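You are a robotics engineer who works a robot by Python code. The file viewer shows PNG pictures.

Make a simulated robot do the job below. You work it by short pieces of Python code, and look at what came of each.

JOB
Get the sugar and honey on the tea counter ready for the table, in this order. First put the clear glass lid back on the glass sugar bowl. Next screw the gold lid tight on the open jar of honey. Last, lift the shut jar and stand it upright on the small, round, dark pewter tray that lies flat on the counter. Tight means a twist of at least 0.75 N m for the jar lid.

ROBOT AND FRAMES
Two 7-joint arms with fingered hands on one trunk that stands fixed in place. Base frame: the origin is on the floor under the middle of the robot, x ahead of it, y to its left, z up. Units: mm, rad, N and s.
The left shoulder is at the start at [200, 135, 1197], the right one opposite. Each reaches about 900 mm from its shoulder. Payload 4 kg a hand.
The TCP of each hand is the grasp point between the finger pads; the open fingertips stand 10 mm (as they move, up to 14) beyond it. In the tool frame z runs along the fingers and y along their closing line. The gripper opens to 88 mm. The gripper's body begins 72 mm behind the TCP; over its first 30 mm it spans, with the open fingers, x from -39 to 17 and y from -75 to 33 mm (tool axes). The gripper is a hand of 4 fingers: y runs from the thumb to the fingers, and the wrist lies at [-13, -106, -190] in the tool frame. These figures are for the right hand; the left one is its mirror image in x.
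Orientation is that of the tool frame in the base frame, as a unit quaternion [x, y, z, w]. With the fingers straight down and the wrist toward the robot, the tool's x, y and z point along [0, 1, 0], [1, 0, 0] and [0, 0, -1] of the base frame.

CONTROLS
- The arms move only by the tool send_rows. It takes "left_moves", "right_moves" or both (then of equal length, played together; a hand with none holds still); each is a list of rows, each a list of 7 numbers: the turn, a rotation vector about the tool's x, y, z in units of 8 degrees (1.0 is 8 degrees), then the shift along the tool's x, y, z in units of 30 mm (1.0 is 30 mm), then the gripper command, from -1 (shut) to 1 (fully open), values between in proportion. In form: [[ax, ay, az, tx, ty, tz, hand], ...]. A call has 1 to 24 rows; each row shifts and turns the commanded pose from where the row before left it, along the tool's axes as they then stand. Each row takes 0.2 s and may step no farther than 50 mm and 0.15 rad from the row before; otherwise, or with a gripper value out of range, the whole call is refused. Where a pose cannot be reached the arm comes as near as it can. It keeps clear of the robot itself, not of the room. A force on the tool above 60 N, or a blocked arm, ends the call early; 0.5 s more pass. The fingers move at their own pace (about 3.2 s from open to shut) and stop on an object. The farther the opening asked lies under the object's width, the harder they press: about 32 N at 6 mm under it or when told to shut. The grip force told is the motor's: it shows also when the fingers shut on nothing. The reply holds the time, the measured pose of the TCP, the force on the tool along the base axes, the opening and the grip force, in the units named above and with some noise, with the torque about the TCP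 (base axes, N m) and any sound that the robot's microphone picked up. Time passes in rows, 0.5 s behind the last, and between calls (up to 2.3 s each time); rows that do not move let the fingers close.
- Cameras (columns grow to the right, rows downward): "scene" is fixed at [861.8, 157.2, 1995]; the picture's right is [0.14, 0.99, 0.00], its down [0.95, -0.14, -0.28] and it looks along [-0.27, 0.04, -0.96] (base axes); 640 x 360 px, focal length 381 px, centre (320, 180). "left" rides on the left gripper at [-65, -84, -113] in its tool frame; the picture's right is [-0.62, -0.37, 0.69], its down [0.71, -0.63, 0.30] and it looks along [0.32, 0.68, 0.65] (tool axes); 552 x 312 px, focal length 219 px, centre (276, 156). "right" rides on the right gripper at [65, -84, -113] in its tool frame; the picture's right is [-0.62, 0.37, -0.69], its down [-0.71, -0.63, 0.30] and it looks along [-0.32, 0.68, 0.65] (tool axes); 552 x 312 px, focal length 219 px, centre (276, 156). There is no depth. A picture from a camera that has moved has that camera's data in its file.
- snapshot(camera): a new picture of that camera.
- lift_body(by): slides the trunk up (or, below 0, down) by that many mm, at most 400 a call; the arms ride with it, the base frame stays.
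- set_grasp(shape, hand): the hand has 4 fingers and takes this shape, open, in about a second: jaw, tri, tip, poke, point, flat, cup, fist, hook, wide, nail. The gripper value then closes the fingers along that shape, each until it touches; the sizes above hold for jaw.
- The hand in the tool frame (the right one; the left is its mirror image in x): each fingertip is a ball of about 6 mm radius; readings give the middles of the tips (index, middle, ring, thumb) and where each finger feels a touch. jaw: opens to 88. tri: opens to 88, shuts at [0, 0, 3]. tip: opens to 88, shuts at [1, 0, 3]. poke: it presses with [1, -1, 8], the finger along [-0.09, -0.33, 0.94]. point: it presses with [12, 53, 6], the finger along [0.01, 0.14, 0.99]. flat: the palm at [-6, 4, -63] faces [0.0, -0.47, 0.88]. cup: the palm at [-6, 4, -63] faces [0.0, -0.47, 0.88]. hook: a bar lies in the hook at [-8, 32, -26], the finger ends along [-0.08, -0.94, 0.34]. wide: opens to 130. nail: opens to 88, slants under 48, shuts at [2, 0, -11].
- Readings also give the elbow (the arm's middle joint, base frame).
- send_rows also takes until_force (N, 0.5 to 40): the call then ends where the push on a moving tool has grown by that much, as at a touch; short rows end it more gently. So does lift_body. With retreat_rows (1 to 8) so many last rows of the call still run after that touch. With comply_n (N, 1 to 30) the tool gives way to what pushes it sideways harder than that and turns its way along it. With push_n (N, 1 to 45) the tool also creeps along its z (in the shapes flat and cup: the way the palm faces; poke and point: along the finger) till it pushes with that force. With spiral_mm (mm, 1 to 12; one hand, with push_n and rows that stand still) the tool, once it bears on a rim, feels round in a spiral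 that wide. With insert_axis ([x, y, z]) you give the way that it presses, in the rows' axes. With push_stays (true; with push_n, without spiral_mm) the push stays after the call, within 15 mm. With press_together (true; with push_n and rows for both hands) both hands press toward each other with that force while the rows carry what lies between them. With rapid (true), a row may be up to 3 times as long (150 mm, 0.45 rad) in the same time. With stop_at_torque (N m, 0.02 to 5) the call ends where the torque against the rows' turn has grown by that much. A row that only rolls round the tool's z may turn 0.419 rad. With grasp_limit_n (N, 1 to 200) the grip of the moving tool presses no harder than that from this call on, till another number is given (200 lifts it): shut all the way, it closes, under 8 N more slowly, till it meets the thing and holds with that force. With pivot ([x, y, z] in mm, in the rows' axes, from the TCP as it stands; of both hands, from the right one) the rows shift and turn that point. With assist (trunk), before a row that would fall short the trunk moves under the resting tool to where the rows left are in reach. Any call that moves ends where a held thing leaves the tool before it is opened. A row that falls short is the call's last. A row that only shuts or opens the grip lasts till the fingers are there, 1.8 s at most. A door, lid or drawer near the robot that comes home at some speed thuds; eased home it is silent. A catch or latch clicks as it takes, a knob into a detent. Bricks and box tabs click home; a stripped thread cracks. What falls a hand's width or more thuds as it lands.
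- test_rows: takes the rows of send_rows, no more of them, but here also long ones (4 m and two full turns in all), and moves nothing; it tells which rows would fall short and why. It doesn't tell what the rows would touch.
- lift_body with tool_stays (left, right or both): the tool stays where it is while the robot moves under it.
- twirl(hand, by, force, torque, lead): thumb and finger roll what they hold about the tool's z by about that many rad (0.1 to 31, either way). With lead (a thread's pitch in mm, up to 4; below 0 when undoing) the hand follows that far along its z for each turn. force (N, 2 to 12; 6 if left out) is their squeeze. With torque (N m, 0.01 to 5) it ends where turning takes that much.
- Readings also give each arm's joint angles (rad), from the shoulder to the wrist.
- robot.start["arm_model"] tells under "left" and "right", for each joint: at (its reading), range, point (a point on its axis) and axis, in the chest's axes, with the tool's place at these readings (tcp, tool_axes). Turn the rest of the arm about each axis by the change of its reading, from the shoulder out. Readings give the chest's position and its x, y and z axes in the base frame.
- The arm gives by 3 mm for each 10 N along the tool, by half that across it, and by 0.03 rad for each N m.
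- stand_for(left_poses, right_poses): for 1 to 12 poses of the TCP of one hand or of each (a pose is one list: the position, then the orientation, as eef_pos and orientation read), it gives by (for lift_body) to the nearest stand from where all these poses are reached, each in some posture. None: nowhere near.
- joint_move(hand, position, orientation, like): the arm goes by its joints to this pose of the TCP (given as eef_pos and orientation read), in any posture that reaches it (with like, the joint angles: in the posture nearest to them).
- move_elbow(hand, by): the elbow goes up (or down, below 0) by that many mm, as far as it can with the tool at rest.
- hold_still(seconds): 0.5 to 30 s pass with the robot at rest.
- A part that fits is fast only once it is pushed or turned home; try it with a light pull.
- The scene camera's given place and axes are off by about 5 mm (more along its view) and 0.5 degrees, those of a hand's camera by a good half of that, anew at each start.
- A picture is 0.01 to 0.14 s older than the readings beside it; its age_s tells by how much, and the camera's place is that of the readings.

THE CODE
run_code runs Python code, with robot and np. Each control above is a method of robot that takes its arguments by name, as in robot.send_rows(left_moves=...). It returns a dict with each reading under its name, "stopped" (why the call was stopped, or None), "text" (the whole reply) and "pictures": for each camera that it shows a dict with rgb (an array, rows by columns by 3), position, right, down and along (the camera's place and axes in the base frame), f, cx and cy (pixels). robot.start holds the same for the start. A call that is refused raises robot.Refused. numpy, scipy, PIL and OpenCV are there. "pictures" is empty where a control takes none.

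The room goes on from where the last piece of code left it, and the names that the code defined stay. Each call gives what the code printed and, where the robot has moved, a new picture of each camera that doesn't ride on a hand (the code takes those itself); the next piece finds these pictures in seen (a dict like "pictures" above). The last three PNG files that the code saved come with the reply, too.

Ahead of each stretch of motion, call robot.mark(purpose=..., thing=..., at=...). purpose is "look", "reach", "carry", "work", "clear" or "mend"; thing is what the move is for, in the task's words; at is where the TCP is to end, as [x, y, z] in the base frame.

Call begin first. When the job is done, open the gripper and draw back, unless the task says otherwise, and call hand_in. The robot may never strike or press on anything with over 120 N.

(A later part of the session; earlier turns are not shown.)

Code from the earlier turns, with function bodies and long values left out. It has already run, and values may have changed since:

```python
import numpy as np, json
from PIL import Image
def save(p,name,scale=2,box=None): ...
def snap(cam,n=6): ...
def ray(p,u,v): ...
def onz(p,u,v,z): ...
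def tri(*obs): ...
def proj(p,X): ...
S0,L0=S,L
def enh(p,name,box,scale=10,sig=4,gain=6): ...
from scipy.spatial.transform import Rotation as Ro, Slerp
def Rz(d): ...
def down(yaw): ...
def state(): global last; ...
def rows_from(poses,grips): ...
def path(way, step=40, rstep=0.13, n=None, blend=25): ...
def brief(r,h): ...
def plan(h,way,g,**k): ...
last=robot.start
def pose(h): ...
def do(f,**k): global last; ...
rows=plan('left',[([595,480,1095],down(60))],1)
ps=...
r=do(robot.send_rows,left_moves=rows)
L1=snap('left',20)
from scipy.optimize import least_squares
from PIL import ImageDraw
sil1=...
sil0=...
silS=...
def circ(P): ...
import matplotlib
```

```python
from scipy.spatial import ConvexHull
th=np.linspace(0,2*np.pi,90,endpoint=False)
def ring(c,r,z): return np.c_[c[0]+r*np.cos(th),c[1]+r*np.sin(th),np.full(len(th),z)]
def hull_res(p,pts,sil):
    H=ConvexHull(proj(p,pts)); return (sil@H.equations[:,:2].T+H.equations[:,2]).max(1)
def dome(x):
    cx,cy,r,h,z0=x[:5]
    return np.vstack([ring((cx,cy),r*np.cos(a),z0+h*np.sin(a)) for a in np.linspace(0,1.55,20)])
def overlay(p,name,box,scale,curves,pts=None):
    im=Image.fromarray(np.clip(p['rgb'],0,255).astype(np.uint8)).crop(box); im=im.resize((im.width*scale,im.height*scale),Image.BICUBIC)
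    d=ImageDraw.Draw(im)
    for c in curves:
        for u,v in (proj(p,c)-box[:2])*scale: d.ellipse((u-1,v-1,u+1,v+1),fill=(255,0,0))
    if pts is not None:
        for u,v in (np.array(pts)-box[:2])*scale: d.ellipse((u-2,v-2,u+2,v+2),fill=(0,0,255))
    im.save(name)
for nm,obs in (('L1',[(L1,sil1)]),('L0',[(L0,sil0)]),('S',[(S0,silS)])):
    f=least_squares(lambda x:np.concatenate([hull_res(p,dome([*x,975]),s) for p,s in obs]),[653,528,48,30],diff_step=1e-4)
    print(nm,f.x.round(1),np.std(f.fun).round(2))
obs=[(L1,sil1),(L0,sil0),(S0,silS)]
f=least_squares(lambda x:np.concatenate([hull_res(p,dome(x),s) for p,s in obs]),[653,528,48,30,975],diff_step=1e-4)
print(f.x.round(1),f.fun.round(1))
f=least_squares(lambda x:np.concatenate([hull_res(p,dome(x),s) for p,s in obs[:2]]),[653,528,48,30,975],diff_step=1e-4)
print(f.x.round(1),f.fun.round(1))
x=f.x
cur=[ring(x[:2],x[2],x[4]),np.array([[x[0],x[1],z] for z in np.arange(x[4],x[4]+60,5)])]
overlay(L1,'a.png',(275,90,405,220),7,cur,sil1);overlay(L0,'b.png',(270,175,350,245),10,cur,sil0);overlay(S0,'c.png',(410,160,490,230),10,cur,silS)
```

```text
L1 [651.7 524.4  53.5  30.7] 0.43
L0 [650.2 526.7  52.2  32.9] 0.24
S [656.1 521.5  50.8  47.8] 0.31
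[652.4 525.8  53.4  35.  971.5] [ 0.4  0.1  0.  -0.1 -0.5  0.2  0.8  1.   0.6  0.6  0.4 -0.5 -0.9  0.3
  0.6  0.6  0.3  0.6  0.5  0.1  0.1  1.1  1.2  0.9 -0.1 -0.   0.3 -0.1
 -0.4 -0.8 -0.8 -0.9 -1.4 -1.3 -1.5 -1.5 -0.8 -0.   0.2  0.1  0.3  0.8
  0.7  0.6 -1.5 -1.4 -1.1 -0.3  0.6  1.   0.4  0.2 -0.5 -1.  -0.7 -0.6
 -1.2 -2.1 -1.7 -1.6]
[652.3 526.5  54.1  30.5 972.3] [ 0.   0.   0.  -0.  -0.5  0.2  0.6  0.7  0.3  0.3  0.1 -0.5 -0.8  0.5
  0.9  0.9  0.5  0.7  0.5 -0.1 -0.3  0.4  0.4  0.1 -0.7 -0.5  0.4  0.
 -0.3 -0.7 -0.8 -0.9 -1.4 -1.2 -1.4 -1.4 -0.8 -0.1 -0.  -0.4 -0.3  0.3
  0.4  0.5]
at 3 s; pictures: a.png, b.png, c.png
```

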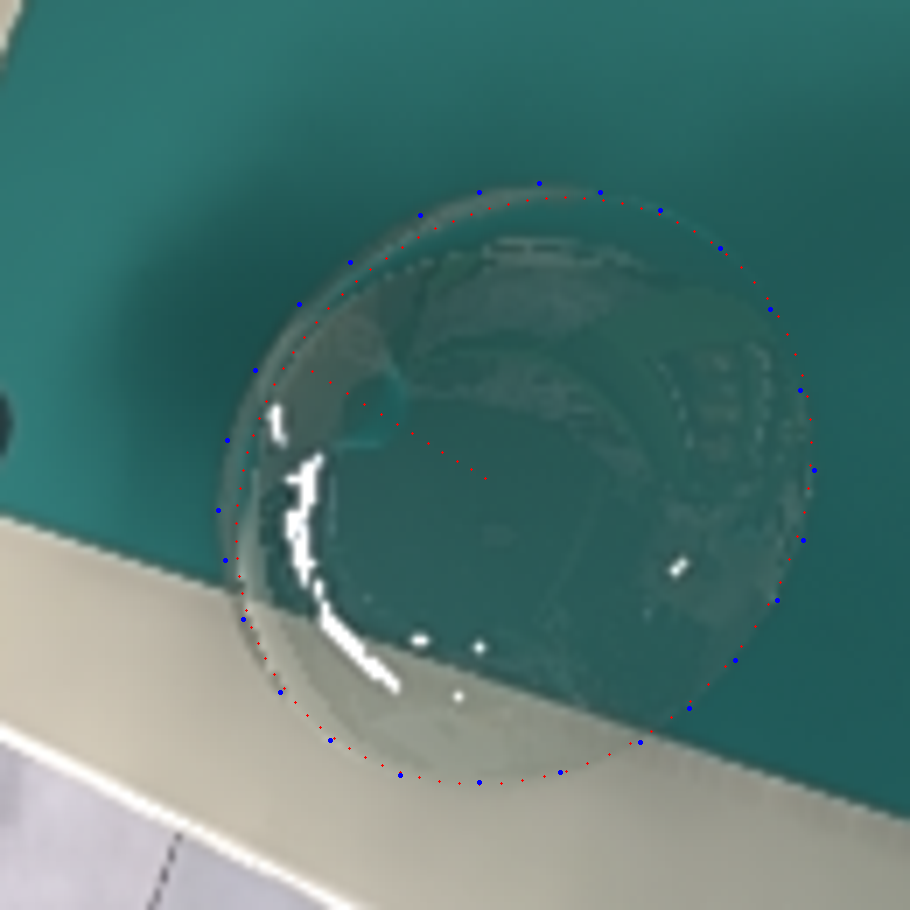

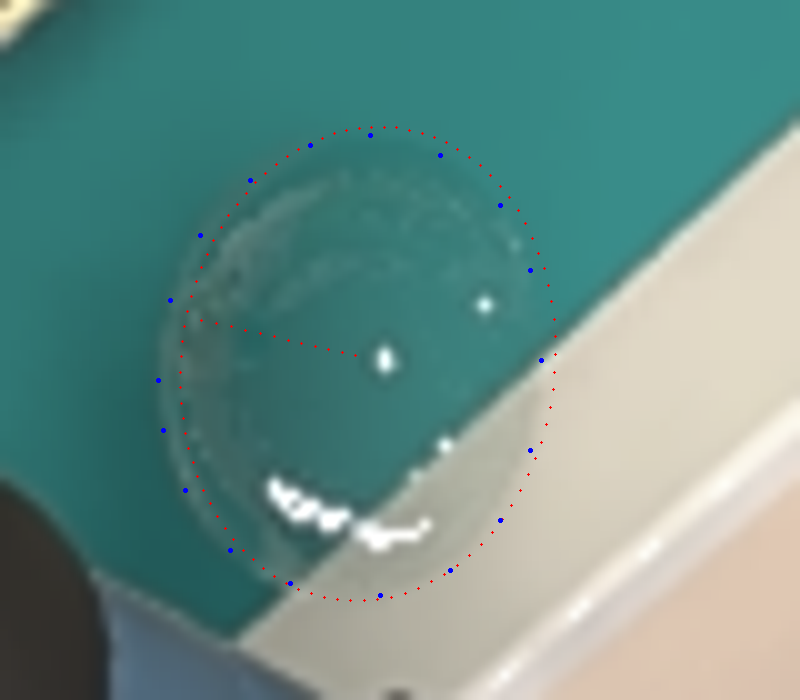

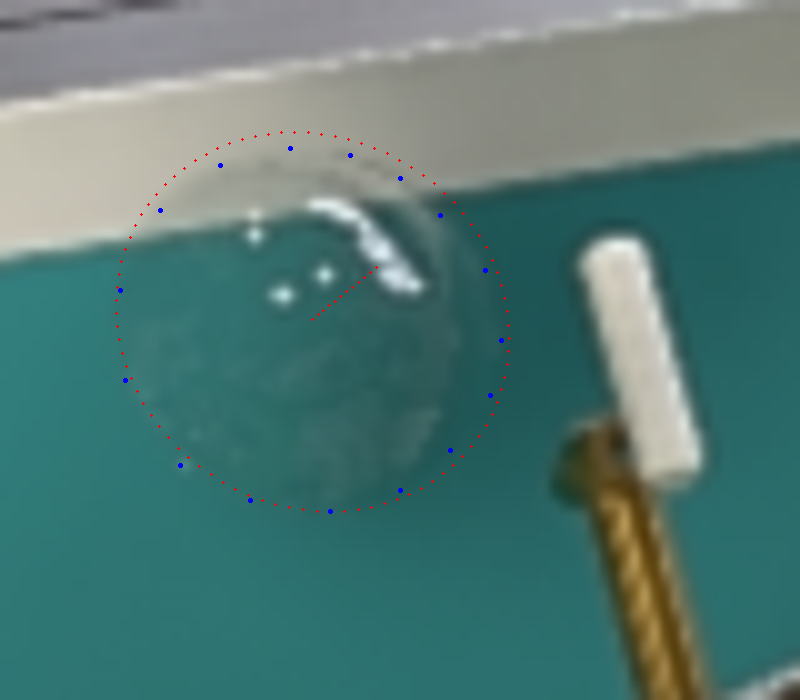

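```python
L1=snap('left',60)
def stretch(p,name,box,scale,lo=2,hi=93):
    a=np.asarray(p['rgb'],float)[box[1]:box[3],box[0]:box[2]]
    l=np.percentile(a,lo,axis=(0,1));h=np.percentile(a,hi,axis=(0,1))
    im=Image.fromarray(np.clip((a-l)/(h-l)*255,0,255).astype(np.uint8)); im.resize((im.width*scale,im.height*scale),Image.BICUBIC).save(name)
stretch(L1,'a.png',(300,118,355,168),18,1,95)
stretch(L0,'b.png',(280,188,320,222),24,1,97)
S1=snap('scene',60)
stretch(S1,'c.png',(418,170,465,215),20,1,72)
```

```text
at 3 s; pictures: a.png, b.png, c.png
```

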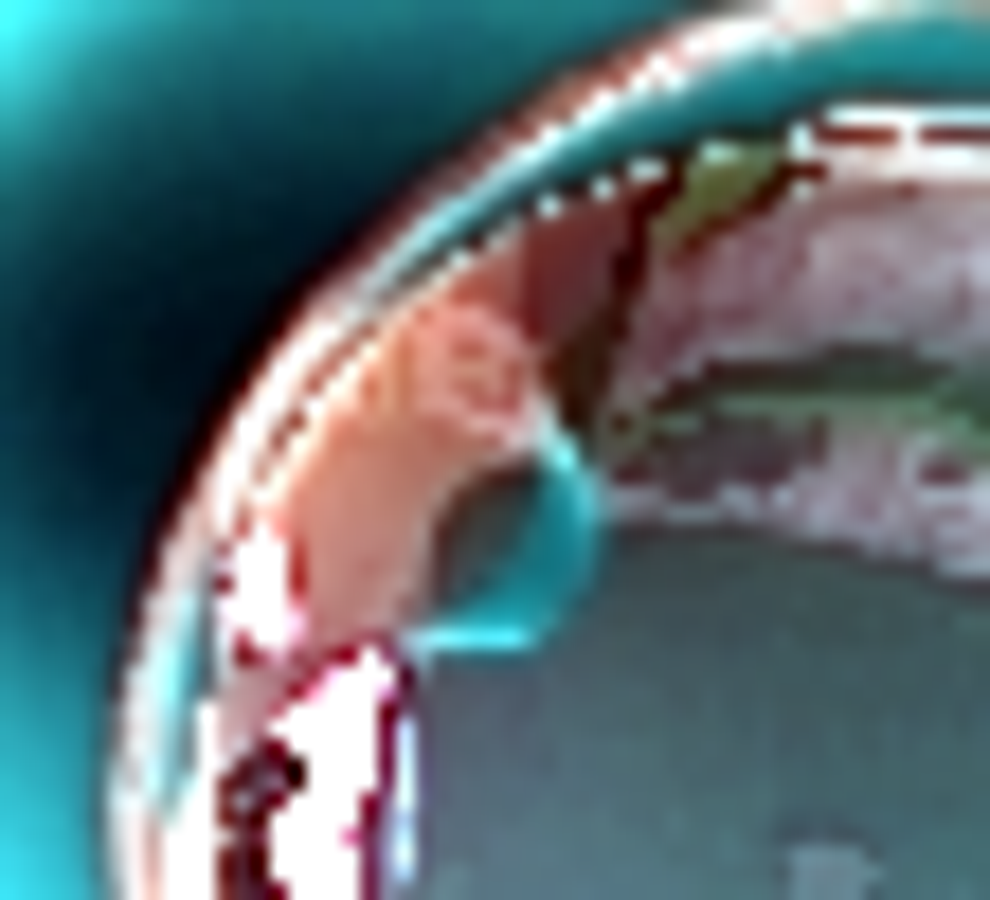

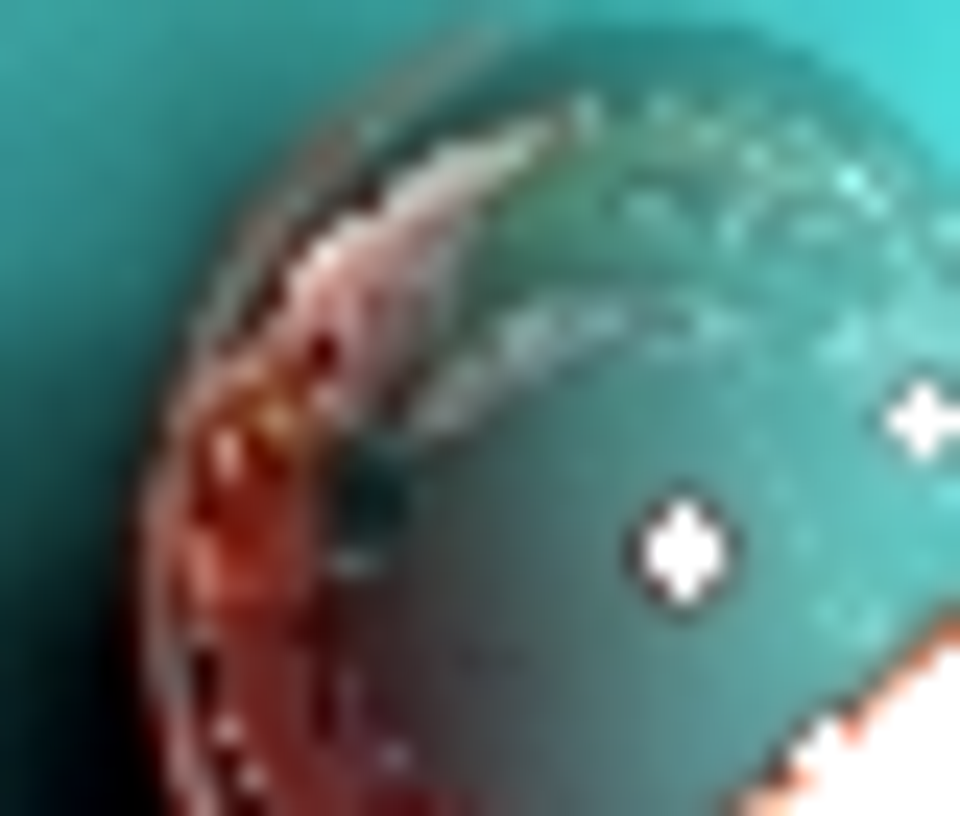

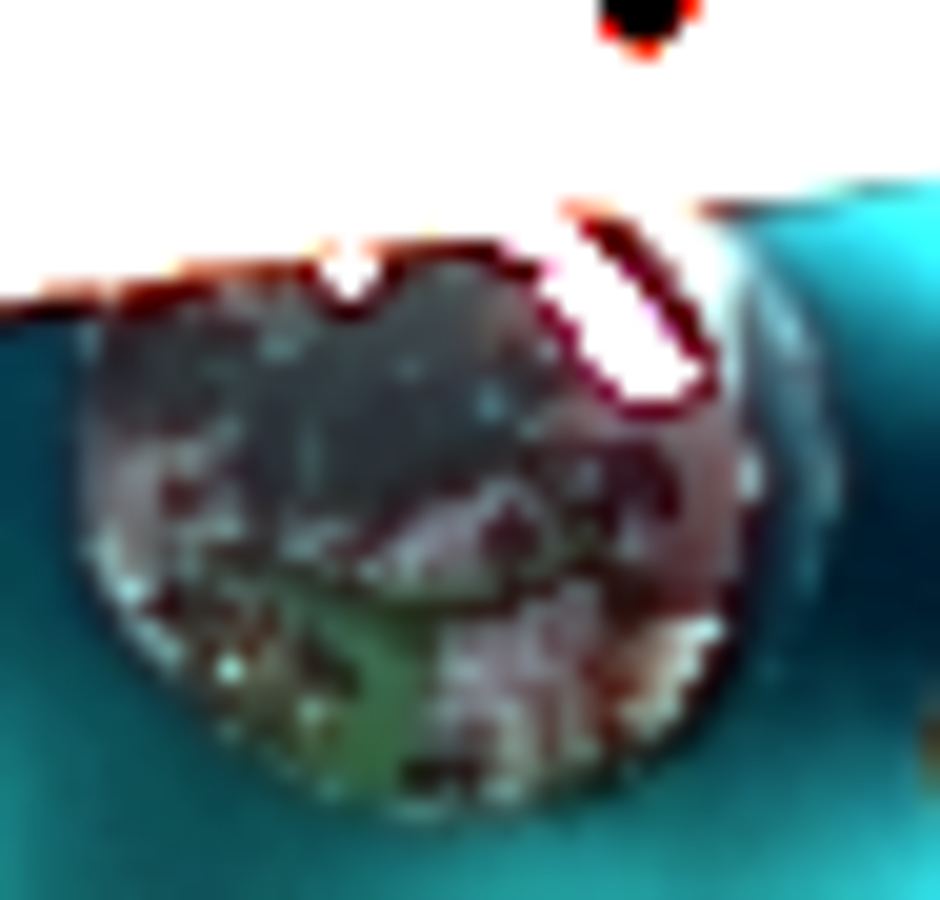

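```python
top=np.array([(480,305),(535,370),(500,450),(435,520),(400,620),(300,660),(240,650),(225,560),(290,440),(380,340)])/18+(300,118)
for z in (1014,1018,1022,1026): print(z,circ(np.array([onz(L1,u,v,z) for u,v in top])),onz(L0,280+255/24,188+490/24,z).round(1))
robot.mark(purpose='reach',thing='clear glass lid',at=[652,526,1020])
r=do(robot.set_grasp,shape='tri',hand='left'); print(r['left_fingertips'])
rows=plan('left',[([647,520,1046],down(60))],0.0,n=7)
r=do(robot.send_rows,left_moves=rows); brief(r,'left'); print(r['left_fingertips'])
L2=snap('left',40); save(L2,'l.png',2)
print(proj(L2,[652,526,1020]))
stretch(L2,'a.png',(260,130,380,250),8,1,80)
```

```text
1014 (array([653.6, 535.4]), np.float64(10.9), np.float64(2.33)) [ 657.6  535.  1014. ]
1018 (array([652.6, 532.2]), np.float64(10.7), np.float64(2.28)) [ 655.   532.6 1018. ]
1022 (array([651.7, 529. ]), np.float64(10.5), np.float64(2.23)) [ 652.4  530.3 1022. ]
1026 (array([650.8, 525.7]), np.float64(10.3), np.float64(2.18)) [ 649.7  527.9 1026. ]
[[-6.9, 49.3, 2.7], [7.0, 49.6, 3.1], [20.8, -5.8, -42.7], [0.3, -49.9, 0.4]]
left t 5.9 stop None pos [646.5, 518.8, 1046.5] y [0.497 0.868 0.002] z [ 0.001  0.002 -1.   ] F [0.6, 0.2, -0.7] T [0.01, 0.0, 0.01] w 43.8 gf 0.0 q [0.295, 0.724, -0.508, 1.782, 0.499, 0.113, -0.016]
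[[-7.4, 27.5, 3.2], [7.2, 27.9, 3.4], [20.8, -5.2, -46.2], [-0.3, -28.7, 2.5]]
[305.76620067 193.05900925]
at 6 s; pictures: scene, l.png, a.png
```

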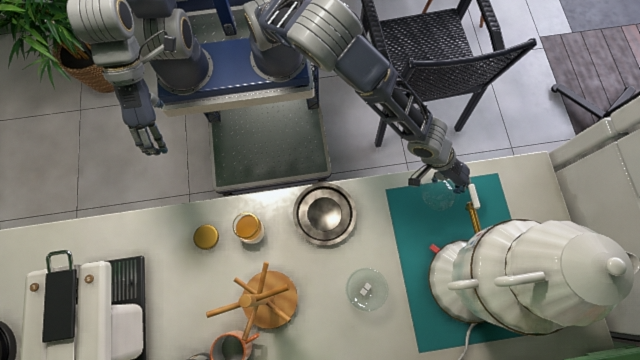

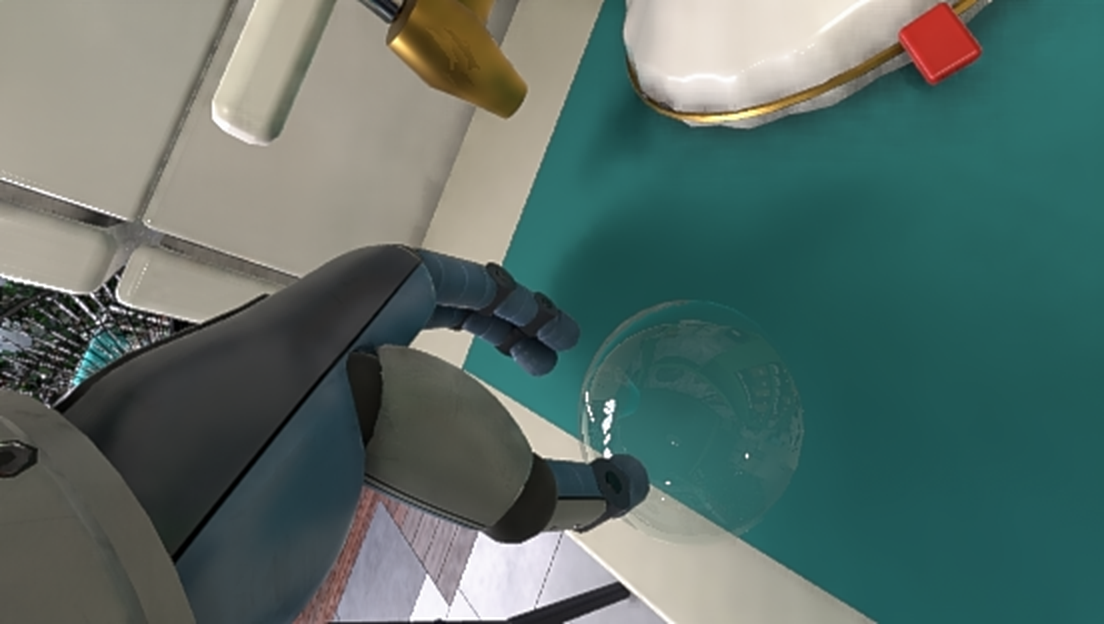

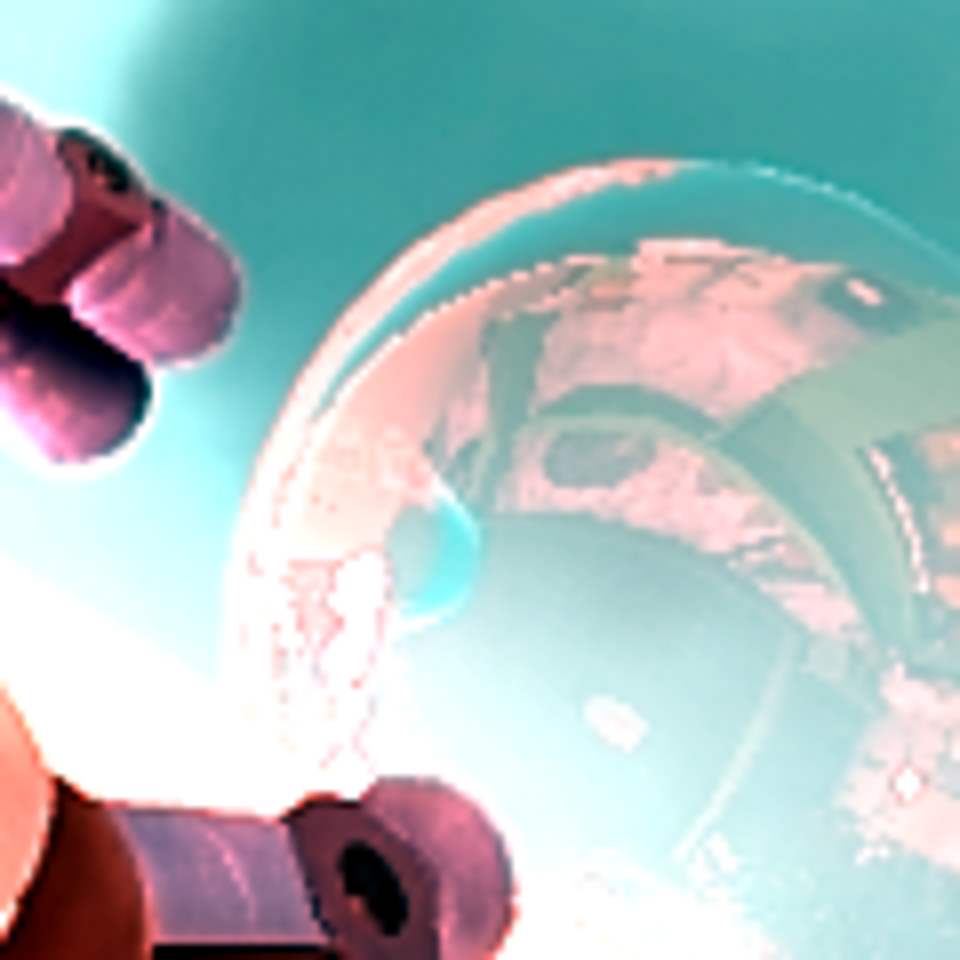

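```python
def chan(p,name,box,scale,ch=0,lo=20,hi=100):
    a=np.asarray(p['rgb'],float)[box[1]:box[3],box[0]:box[2],ch]
    im=Image.fromarray(np.clip((a-lo)/(hi-lo)*255,0,255).astype(np.uint8)); im.resize((im.width*scale,im.height*scale),Image.BICUBIC).save(name)
chan(L2,'a.png',(280,160,340,230),14,0,25,100)
enh(L2,'b.png',(280,140,420,280),7,sig=6,gain=4)
p,Rm=pose('left')
def ball(pc,c,r):
    d=c-pc['position'];d/=np.linalg.norm(d);a=np.cross(d,[0,0,1]);a/=np.linalg.norm(a);b=np.cross(d,a)
    return c+r*(np.outer(np.cos(th),a)+np.outer(np.sin(th),b))
overlay(L2,'c.png',(240,140,340,260),8,[ball(L2,p+Rm@np.array(t),6) for t in last['left_fingertips']])
```

```text
at 6 s; pictures: a.png, b.png, c.png
```

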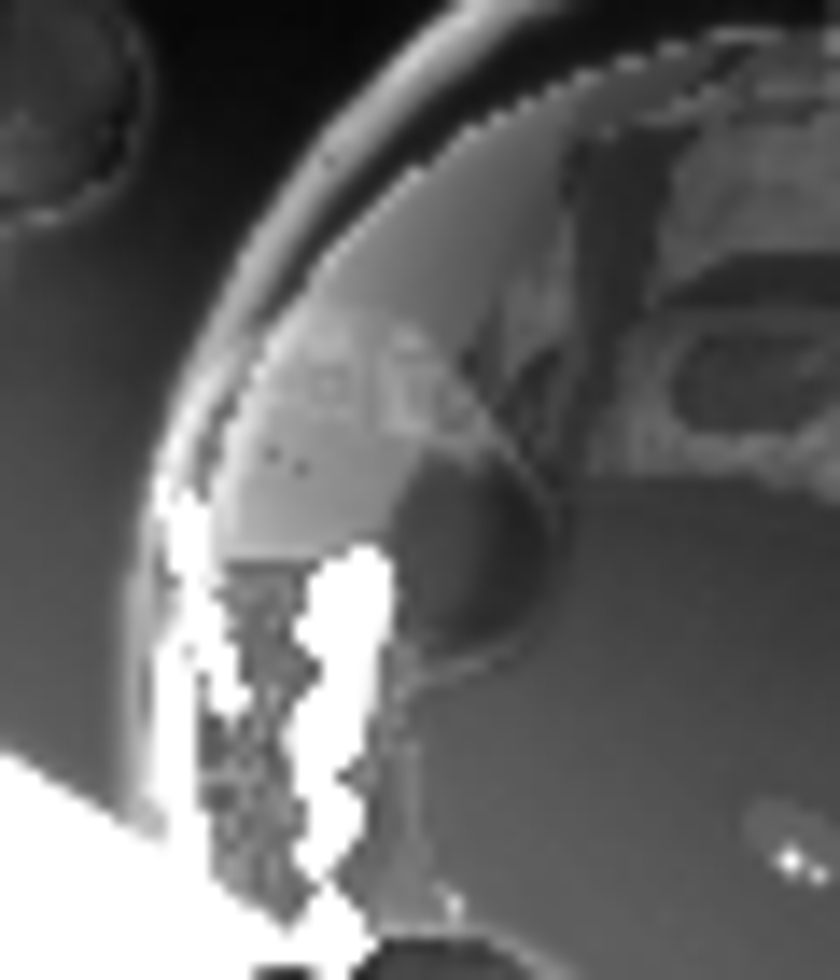

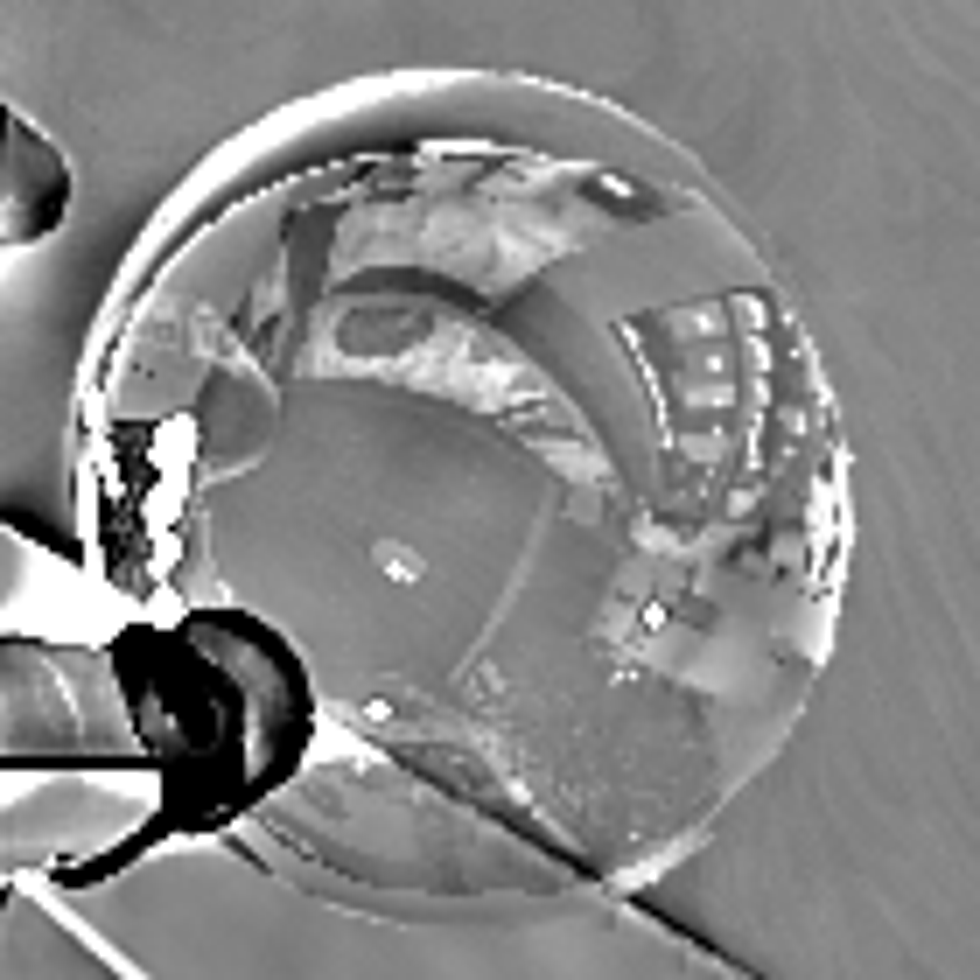

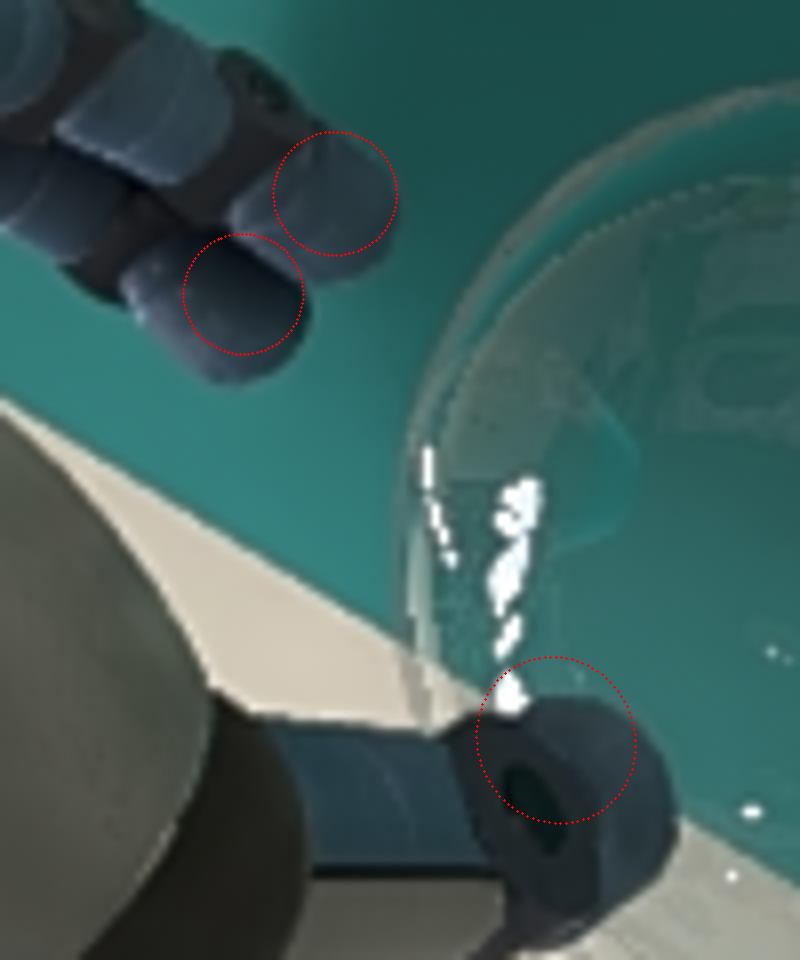

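```python
from scipy.ndimage import map_coordinates, gaussian_filter
def edge_pts(p,a,b,n=14,w=4,ch=0):
    a=np.array(a,float);b=np.array(b,float);t=(b-a)/np.linalg.norm(b-a);nn=np.array([-t[1],t[0]])
    img=np.asarray(p['rgb'],float)[...,ch];out=[];s=np.arange(-w,w+.01,.1)
    for f_ in np.linspace(0,1,n):
        c=a+(b-a)*f_
        pr=np.mean([map_coordinates(img,[(c[1]+k*t[1]+s*nn[1])-.5,(c[0]+k*t[0]+s*nn[0])-.5],order=3,mode='nearest') for k in(-2,-1,0,1,2)],0)
        g=np.abs(np.gradient(gaussian_filter(pr,4))); out.append(c+s[np.argmax(g)]*nn)
    out=np.array(out); m=out.mean(0);v=np.linalg.svd(out-m)[2][1]
    print(((out-m)@v).round(1))
    return out
E=[]
for nm,p,which,a,b in [('S',S0,'front',(390,188.6),(494,173.6)),('S',S0,'right',(386.6,194),(418,348)),('S',S0,'left',(499,177),(510.5,215)),('S',S0,'back',(424,352),(460,346.5)),
   ('L',L0,'front',(357,179.3),(328,206)),('L',L0,'right',(358,172),(283,91)),
   ('L',L1,'front',(385,200),(518,244)),('L',L1,'front',(272,162.5),(303,173)),('L',L1,'right',(525,240),(549,157)),('L',L1,'left',(264,130),(292,55)),
   ('L',L2,'front',(385,282),(430,308)),('L',L2,'front',(250,195),(287,218)),('L',L2,'left',(258,115),(299,8))]:
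    E.append((nm,p,which,edge_pts(p,a,b)))
```

```text
[-0.  -0.1 -0.1 -0.1 -0.1 -0.1 -0.1  1.4 -0.2 -0.1 -0.1 -0.1 -0.1 -0.2]
[ 0.  -0.1  0.  -0.  -0.   0.   0.  -0.   0.1 -0.   0.   0.  -0.  -0. ]
[-0. -0.  0.  0.  0.  0. -0. -0. -0. -0.  0.  0.  0. -0.]
[ 0.  -0.   0.1  0.  -0.1  0.1 -0.1 -0.  -0.   0.   0.  -0.   0.   0. ]
[ 0.1  0.  -0.1  0.  -0.1  0.   0.   0.   0.   0.   0.   0.   0.   0. ]
[-0.  -0.  -0.  -0.  -0.   0.1  0.1  0.1 -0.1  0.  -0.1  0.  -0.1  0. ]
[-0.  -0.1 -0.   0.  -0.   0.1  0.1  0.1 -0.  -0.1 -0.  -0.1  0.2 -0.1]
[-0.  -0.   0.1 -0.  -0.   0.   0.   0.   0.  -0.  -0.  -0.  -0.   0. ]
[-0.1 -0.3  0.5 -0.3 -0.4  0.4  0.3  0.1  0.1  0.  -0.   0.  -0.2 -0.1]
[ 0.1 -0.   0.  -0.   0.  -0.   0.  -0.1 -0.  -0.1 -0.   0.   0.   0.1]
[-0. -0. -0. -0. -0. -0. -0. -0. -0. -0. -0. -0. -0. -0.]
[ 0.  -0.1 -0.  -0.   0.   0.   0.1 -0.   0.   0.  -0.1 -0.  -0.   0. ]
[-0.  -0.   0.   0.   0.1 -0.   0.   0.  -0.  -0.1  0.  -0.  -0.   0. ]
at 6 s; pictures: none, as the robot has not moved
```

```python
def corr(p,e):
    M=np.c_[p['right'],p['down'],p['along']]; U,_,V=np.linalg.svd(M); M=U@V
    M2=M@Ro.from_rotvec(np.radians(e[3:6])).as_matrix()
    q=dict(p); q['position']=p['position']+M@e[:3]; q['right'],q['down'],q['along']=M2.T; return q
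def line_res(p,A,B,pts):
    n=np.cross(A-p['position'],B-p['position']); n=np.array([n@p['right'],n@p['down'],n@p['along']])
    return ((pts[:,0]-p['cx'])*n[0]+(pts[:,1]-p['cy'])*n[1]+p['f']*n[2])/np.hypot(n[0],n[1])
sil2=np.array([(62,480),(72,380),(105,295),(160,205),(240,130),(330,85),(440,66),(540,75),(630,112),(700,160),(780,270),(830,385),(856,500),(848,600),(825,670),(770,760),(705,835),(630,892),(540,915),(430,925),(340,912),(270,875)])/7+(280,140)
pL2,RL2=pose('left'); tipsL2=np.array(last['left_fingertips'])
def unpack(x): return dict(eS=x[:6],eL=x[6:12],mat=x[12:18],lid=x[18:24],dv=x[24:42].reshape(3,6))
def resid(x):
    u=unpack(x); x0,x1,y0,y1,zm,yaw=u['mat']
    cam={id(S0):corr(S0,u['eS'])}
    for i,q in enumerate((L0,L1,L2)): cam[id(q)]=corr(q,u['eL']+u['dv'][i])
    c=np.array([620,535,0]); C=lambda a,b: c+Rz(yaw)@(np.array([a,b,zm])-c)
    ln=dict(front=(C(x0,y0),C(x0,y1)),back=(C(x1,y0),C(x1,y1)),right=(C(x0,y0),C(x1,y0)),left=(C(x0,y1),C(x1,y1)))
    out=[line_res(cam[id(p)],*ln[w],pts)/0.6 for nm,p,w,pts in E]
    cx,cy,r,h,dz,zk=u['lid']; D=dome([cx,cy,r,h,zm+dz])
    for p,s in ((L0,sil0),(L1,sil1),(L2,sil2),(S0,silS)): out.append(hull_res(cam[id(p)],D,s)/1.0)
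    for p,uv in ((L0,(295,208.7)),(L1,(327.8,149)),(L2,(313.6,200))): out.append((proj(cam[id(p)],[cx,cy,zk])-uv)/0.8)
    q=corr(L2,u['eL'])
    for t,uv in ((tipsL2[0],(240+330/8,140+210/8)),(tipsL2[1],(240+238/8,140+312/8))): out.append((proj(q,pL2+RL2@t)-uv)/1.2)
    out+= [u['eS']/[5,5,8,.5,.5,.5],u['eL']/[2.7,2.7,4,.27,.27,.27],(u['dv']/[.3,.3,.3,.08,.08,.08]).ravel()]
    return np.concatenate(out)
x0=np.r_[np.zeros(12),623,1043,375,695,975,0,652,526,52,32,2,1009,np.zeros(18)]
f=least_squares(resid,x0,loss='soft_l1'); U=unpack(f.x); sd=unpack(np.sqrt(np.diag(np.linalg.inv(f.jac.T@f.jac))))
for k in U: print(k,U[k].round(2),sd[k].round(2) if k!='dv' else '')
print(f.cost)
eL,eS=U['eL'],U['eS']; q=corr(L2,eL); c=U['lid'][:2]
overlay(q,'a.png',(280,160,340,230),14,[ring(c,11.5,1021),ring(c,7,U['lid'][5]),np.array([[*c,z] for z in np.arange(1000,1036,5)])])
overlay(q,'b.png',(280,140,420,280),7,[ring(c,U['lid'][2],U['lid'][4]+U['mat'][4]),ring(c,U['lid'][2]-4,U['mat'][4])],sil2)
for z in (1016,1019,1022,1025): print(z,onz(q,301.8,196.1,z).round(1))
```

```text
eS [ 0.19 -1.02 -0.42  0.29  0.08  0.22] [4.23 4.61 6.02 0.25 0.24 0.27]
eL [ 0.43 -1.29  7.91 -0.01  0.03  0.09] [0.8  0.82 1.99 0.2  0.16 0.2 ]
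mat [6.19520e+02 1.03902e+03 3.75690e+02 6.95590e+02 9.80580e+02 5.00000e-02] [0.7  2.52 1.35 1.87 1.9  0.25]
lid [ 651.56  523.96   51.44   27.47   -1.22 1014.38] [0.73 1.54 0.42 2.7  1.23 2.03]
dv [[ 0.02 -0.05 -0.03  0.05  0.03  0.02]
 [ 0.13  0.02  0.14 -0.03  0.06  0.02]
 [-0.16 -0.03 -0.07 -0.01 -0.18 -0.03]] 
17.447507306888816
1016 [ 650.4  533.7 1016. ]
1019 [ 650.6  531.3 1019. ]
1022 [ 650.9  528.8 1022. ]
1025 [ 651.2  526.3 1025. ]
at 6 s; pictures: a.png, b.png
```

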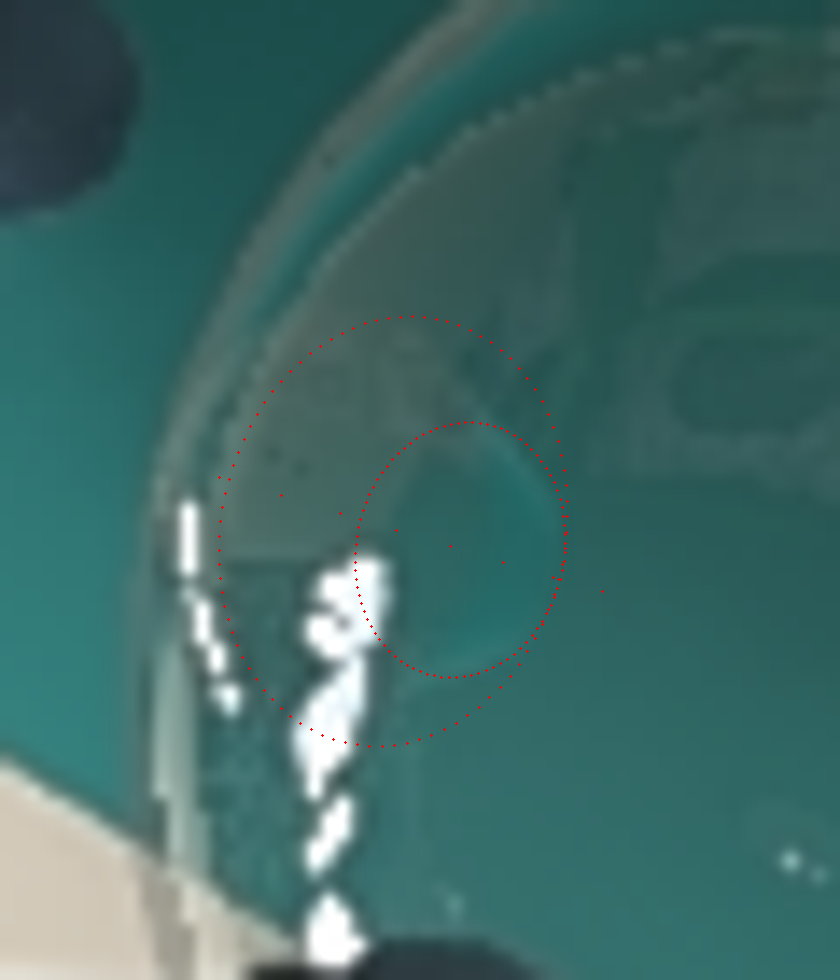

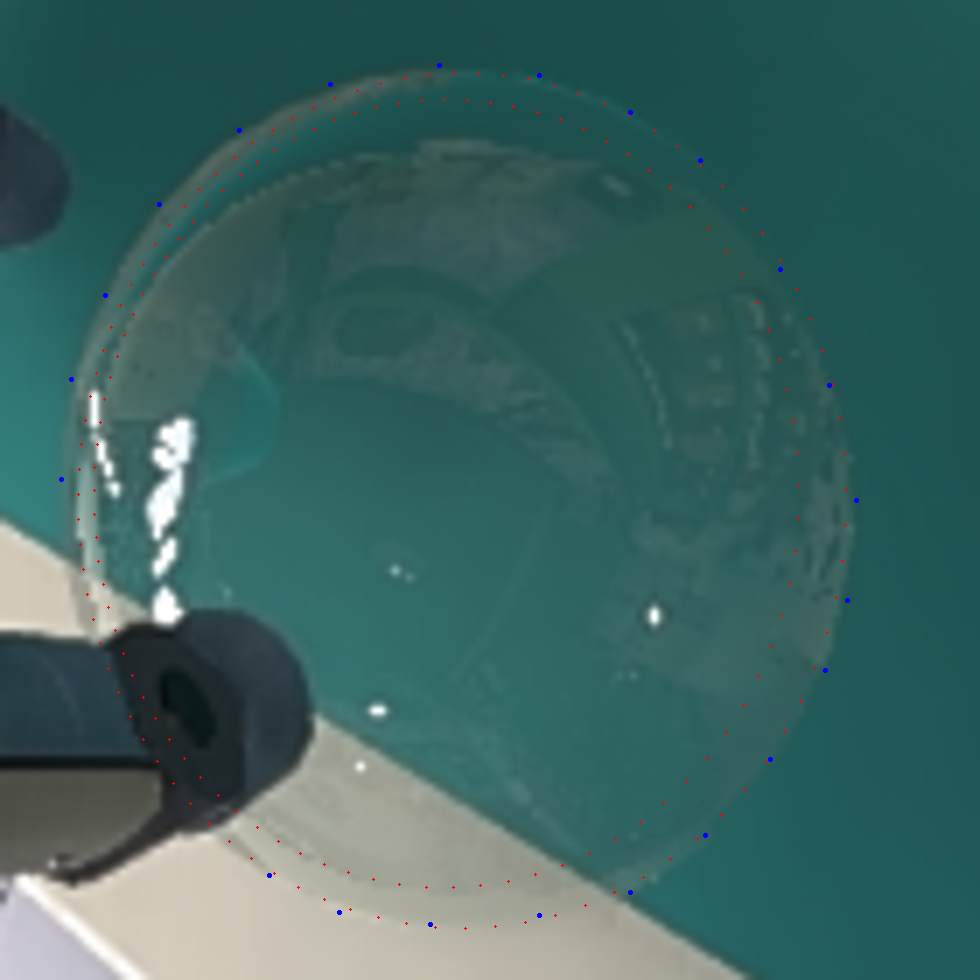

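```python
robot.mark(purpose='reach',thing='clear glass lid',at=[651.5,525,1022])
rows=plan('left',[([651.5,525,1036],down(60)),([651.5,525,1022],down(60))],0.0,n=5,blend=4)
r=do(robot.send_rows,left_moves=rows,until_force=3); brief(r,'left'); print(r['text'][:600])
L3=snap('left',30); q=corr(L3,eL)
overlay(q,'a.png',(230,130,370,270),7,[ring(c,7,U['lid'][5])])
chan(L3,'b.png',(250,150,330,230),12,0,25,100)
```

```text
left t 7.4 stop None pos [649.9, 524.9, 1022.7] y [0.502 0.865 0.002] z [ 0.001  0.002 -1.   ] F [0.4, 0.1, 0.2] T [-0.01, 0.0, 0.02] w 44.0 gf 0.0 q [0.349, 0.77, -0.445, 1.761, 0.501, 0.068, -0.03]
t: 7.4
left_eef_pos: [649.9, 524.9, 1022.7]
left_orientation: [0.26, 0.966, 0.001, 0.0]
left_contact_force: [0.4, 0.1, 0.2]
left_ft_torque: [-0.01, 0.0, 0.02]
left_gripper_width: 44.0
left_gripper_force: 0.0
left_shape: tri
left_fingertips: [[-7.4, 27.5, 3.2], [7.2, 27.9, 3.4], [20.8, -5.2, -46.2], [0.3, -29.3, 2.4]]
left_joint angles: [0.349, 0.77, -0.445, 1.761, 0.501, 0.068, -0.03]
left_elbow: [453.0, 242.0, 1432.6]
right_eef_pos: [505.2, -109.8, 1299.4]
right_orientation: [0.707, 0.707, 0.0, -0.001]
right_contact_force: [0.0, 0.3, -0.4]
right_ft_torque: [0.02, 0.01, -0.01]
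right_gripper_wi
at 7 s; pictures: scene, a.png, b.png
```

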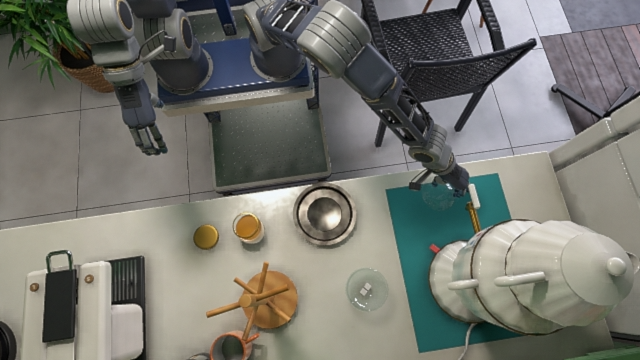

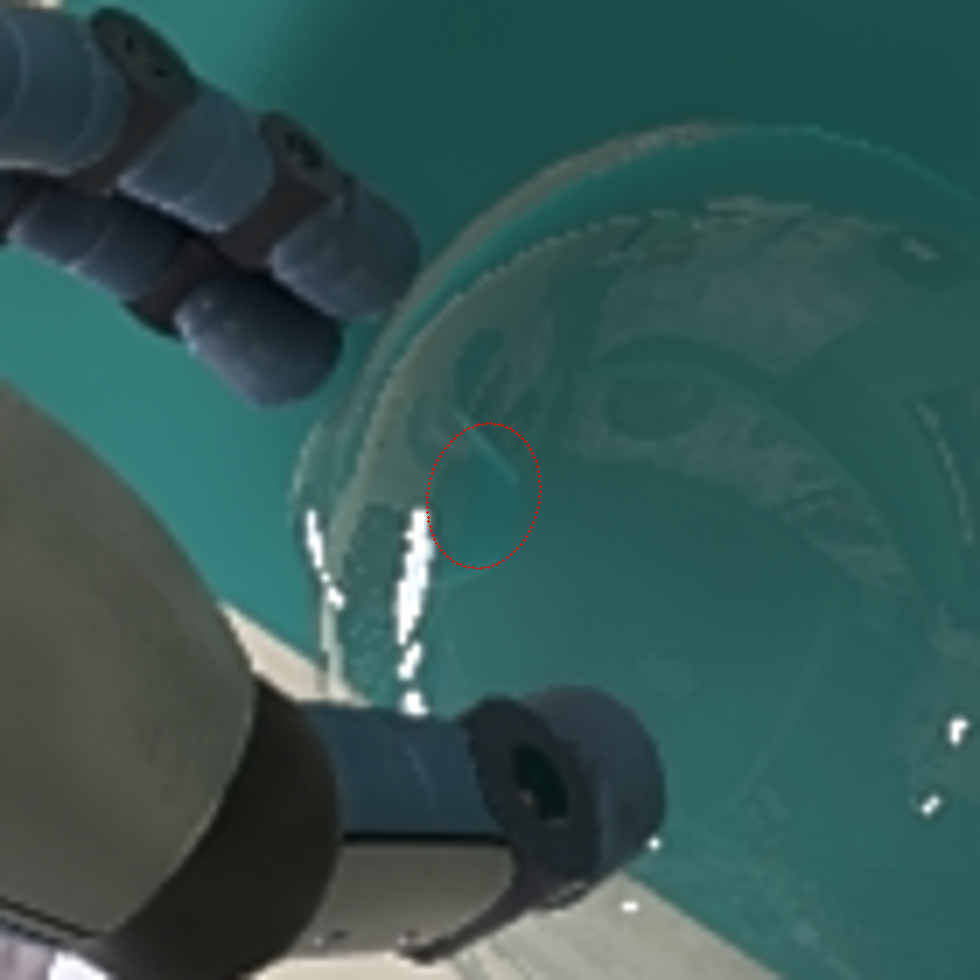

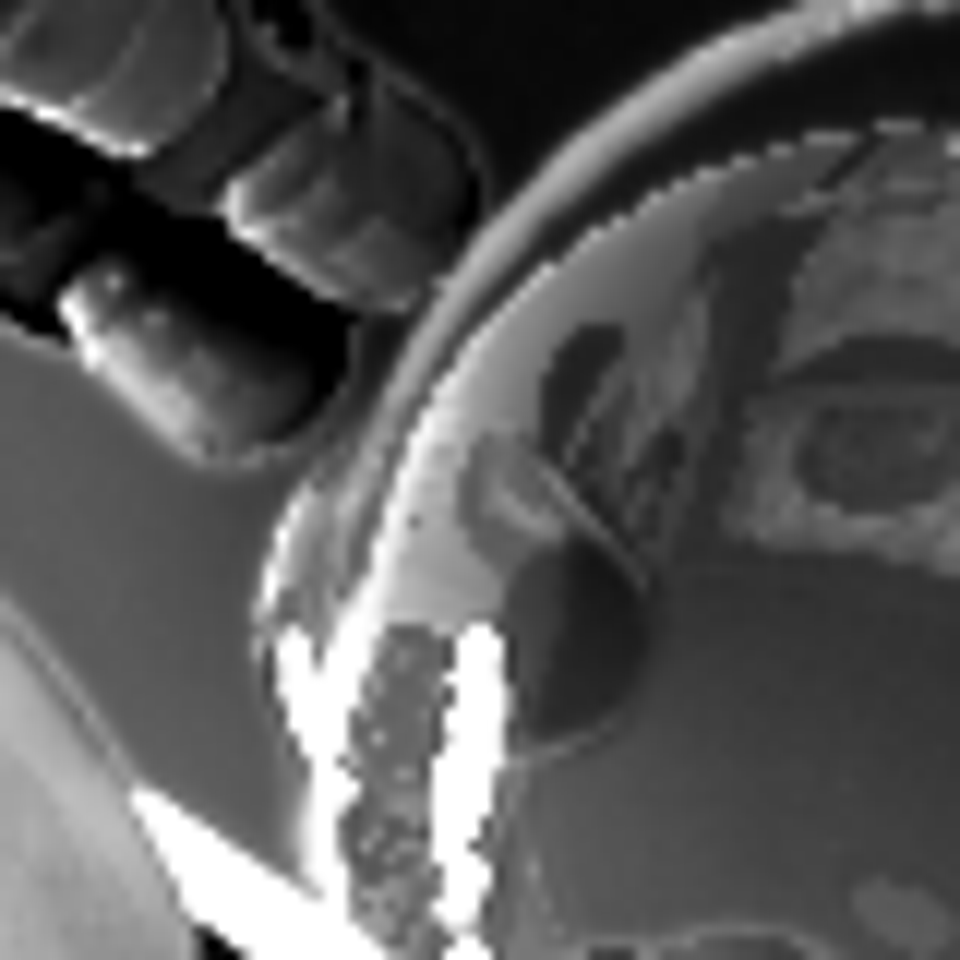

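```python
print(tri((corr(L3,eL),285.8,200),(corr(L2,eL),305,195.7),(corr(L1,eL),321.3,145)))
print(tri((corr(L3,eL),250+565/12,150+655/12),(corr(L2,eL),313.6,200),(corr(L1,eL),327.8,149)))
r=do(robot.send_rows,left_moves=[[0,0,0,0,0,0,-1]]*2,grasp_limit_n=14); brief(r,'left'); print(r['text'][:700])
L4=snap('left',20); save(L4,'a.png',5,(230,120,410,300))
```

```text
(array([ 651.1,  523.2, 1027.7]), [np.float64(1.2), np.float64(1.9), np.float64(1.3)])
(array([ 650.3,  520.9, 1018.6]), [np.float64(1.1), np.float64(1.5), np.float64(1.0)])
left t 10.1 stop None pos [651.4, 524.9, 1023.2] y [0.502 0.865 0.   ] z [ 0.  0. -1.] F [1.4, 0.0, 1.9] T [-0.05, 0.03, 0.06] w 3.0 gf 13.9 q [0.347, 0.77, -0.447, 1.759, 0.501, 0.073, -0.028]
t: 10.1
left_eef_pos: [651.4, 524.9, 1023.2]
left_orientation: [0.26, 0.966, 0.0, 0.0]
left_contact_force: [1.4, 0.0, 1.9]
left_mean force: [0.49, 0.39, 1.14]
left_ft_torque: [-0.05, 0.03, 0.06]
left_gripper_width: 3.0
left_gripper_force: 13.9
left_shape: tri
left_fingertips: [[-7.9, 5.7, 3.9], [7.3, 2.4, 2.0], [21.3, -5.5, -51.0], [1.1, -17.5, 3.2]]
left_touch: [[-5.6, 4.3, -6.0], [5.1, 1.5, 0.6], -, [0.4, -15.5, -1.4]]
left_joint angles: [0.347, 0.77, -0.447, 1.759, 0.501, 0.073, -0.028]
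left_elbow: [453.0, 242.0, 1432.6]
right_eef_pos: [505.2, -109.9, 1299.4]
right_orientation: [0.707, 0.707, 0.0, -0.001]
right_contact_force: [-0.4, 0.5, 0.2]
right_mean force: [-0.03, -0.11, -0.16]
right_
at 10 s; pictures: scene, a.png
```

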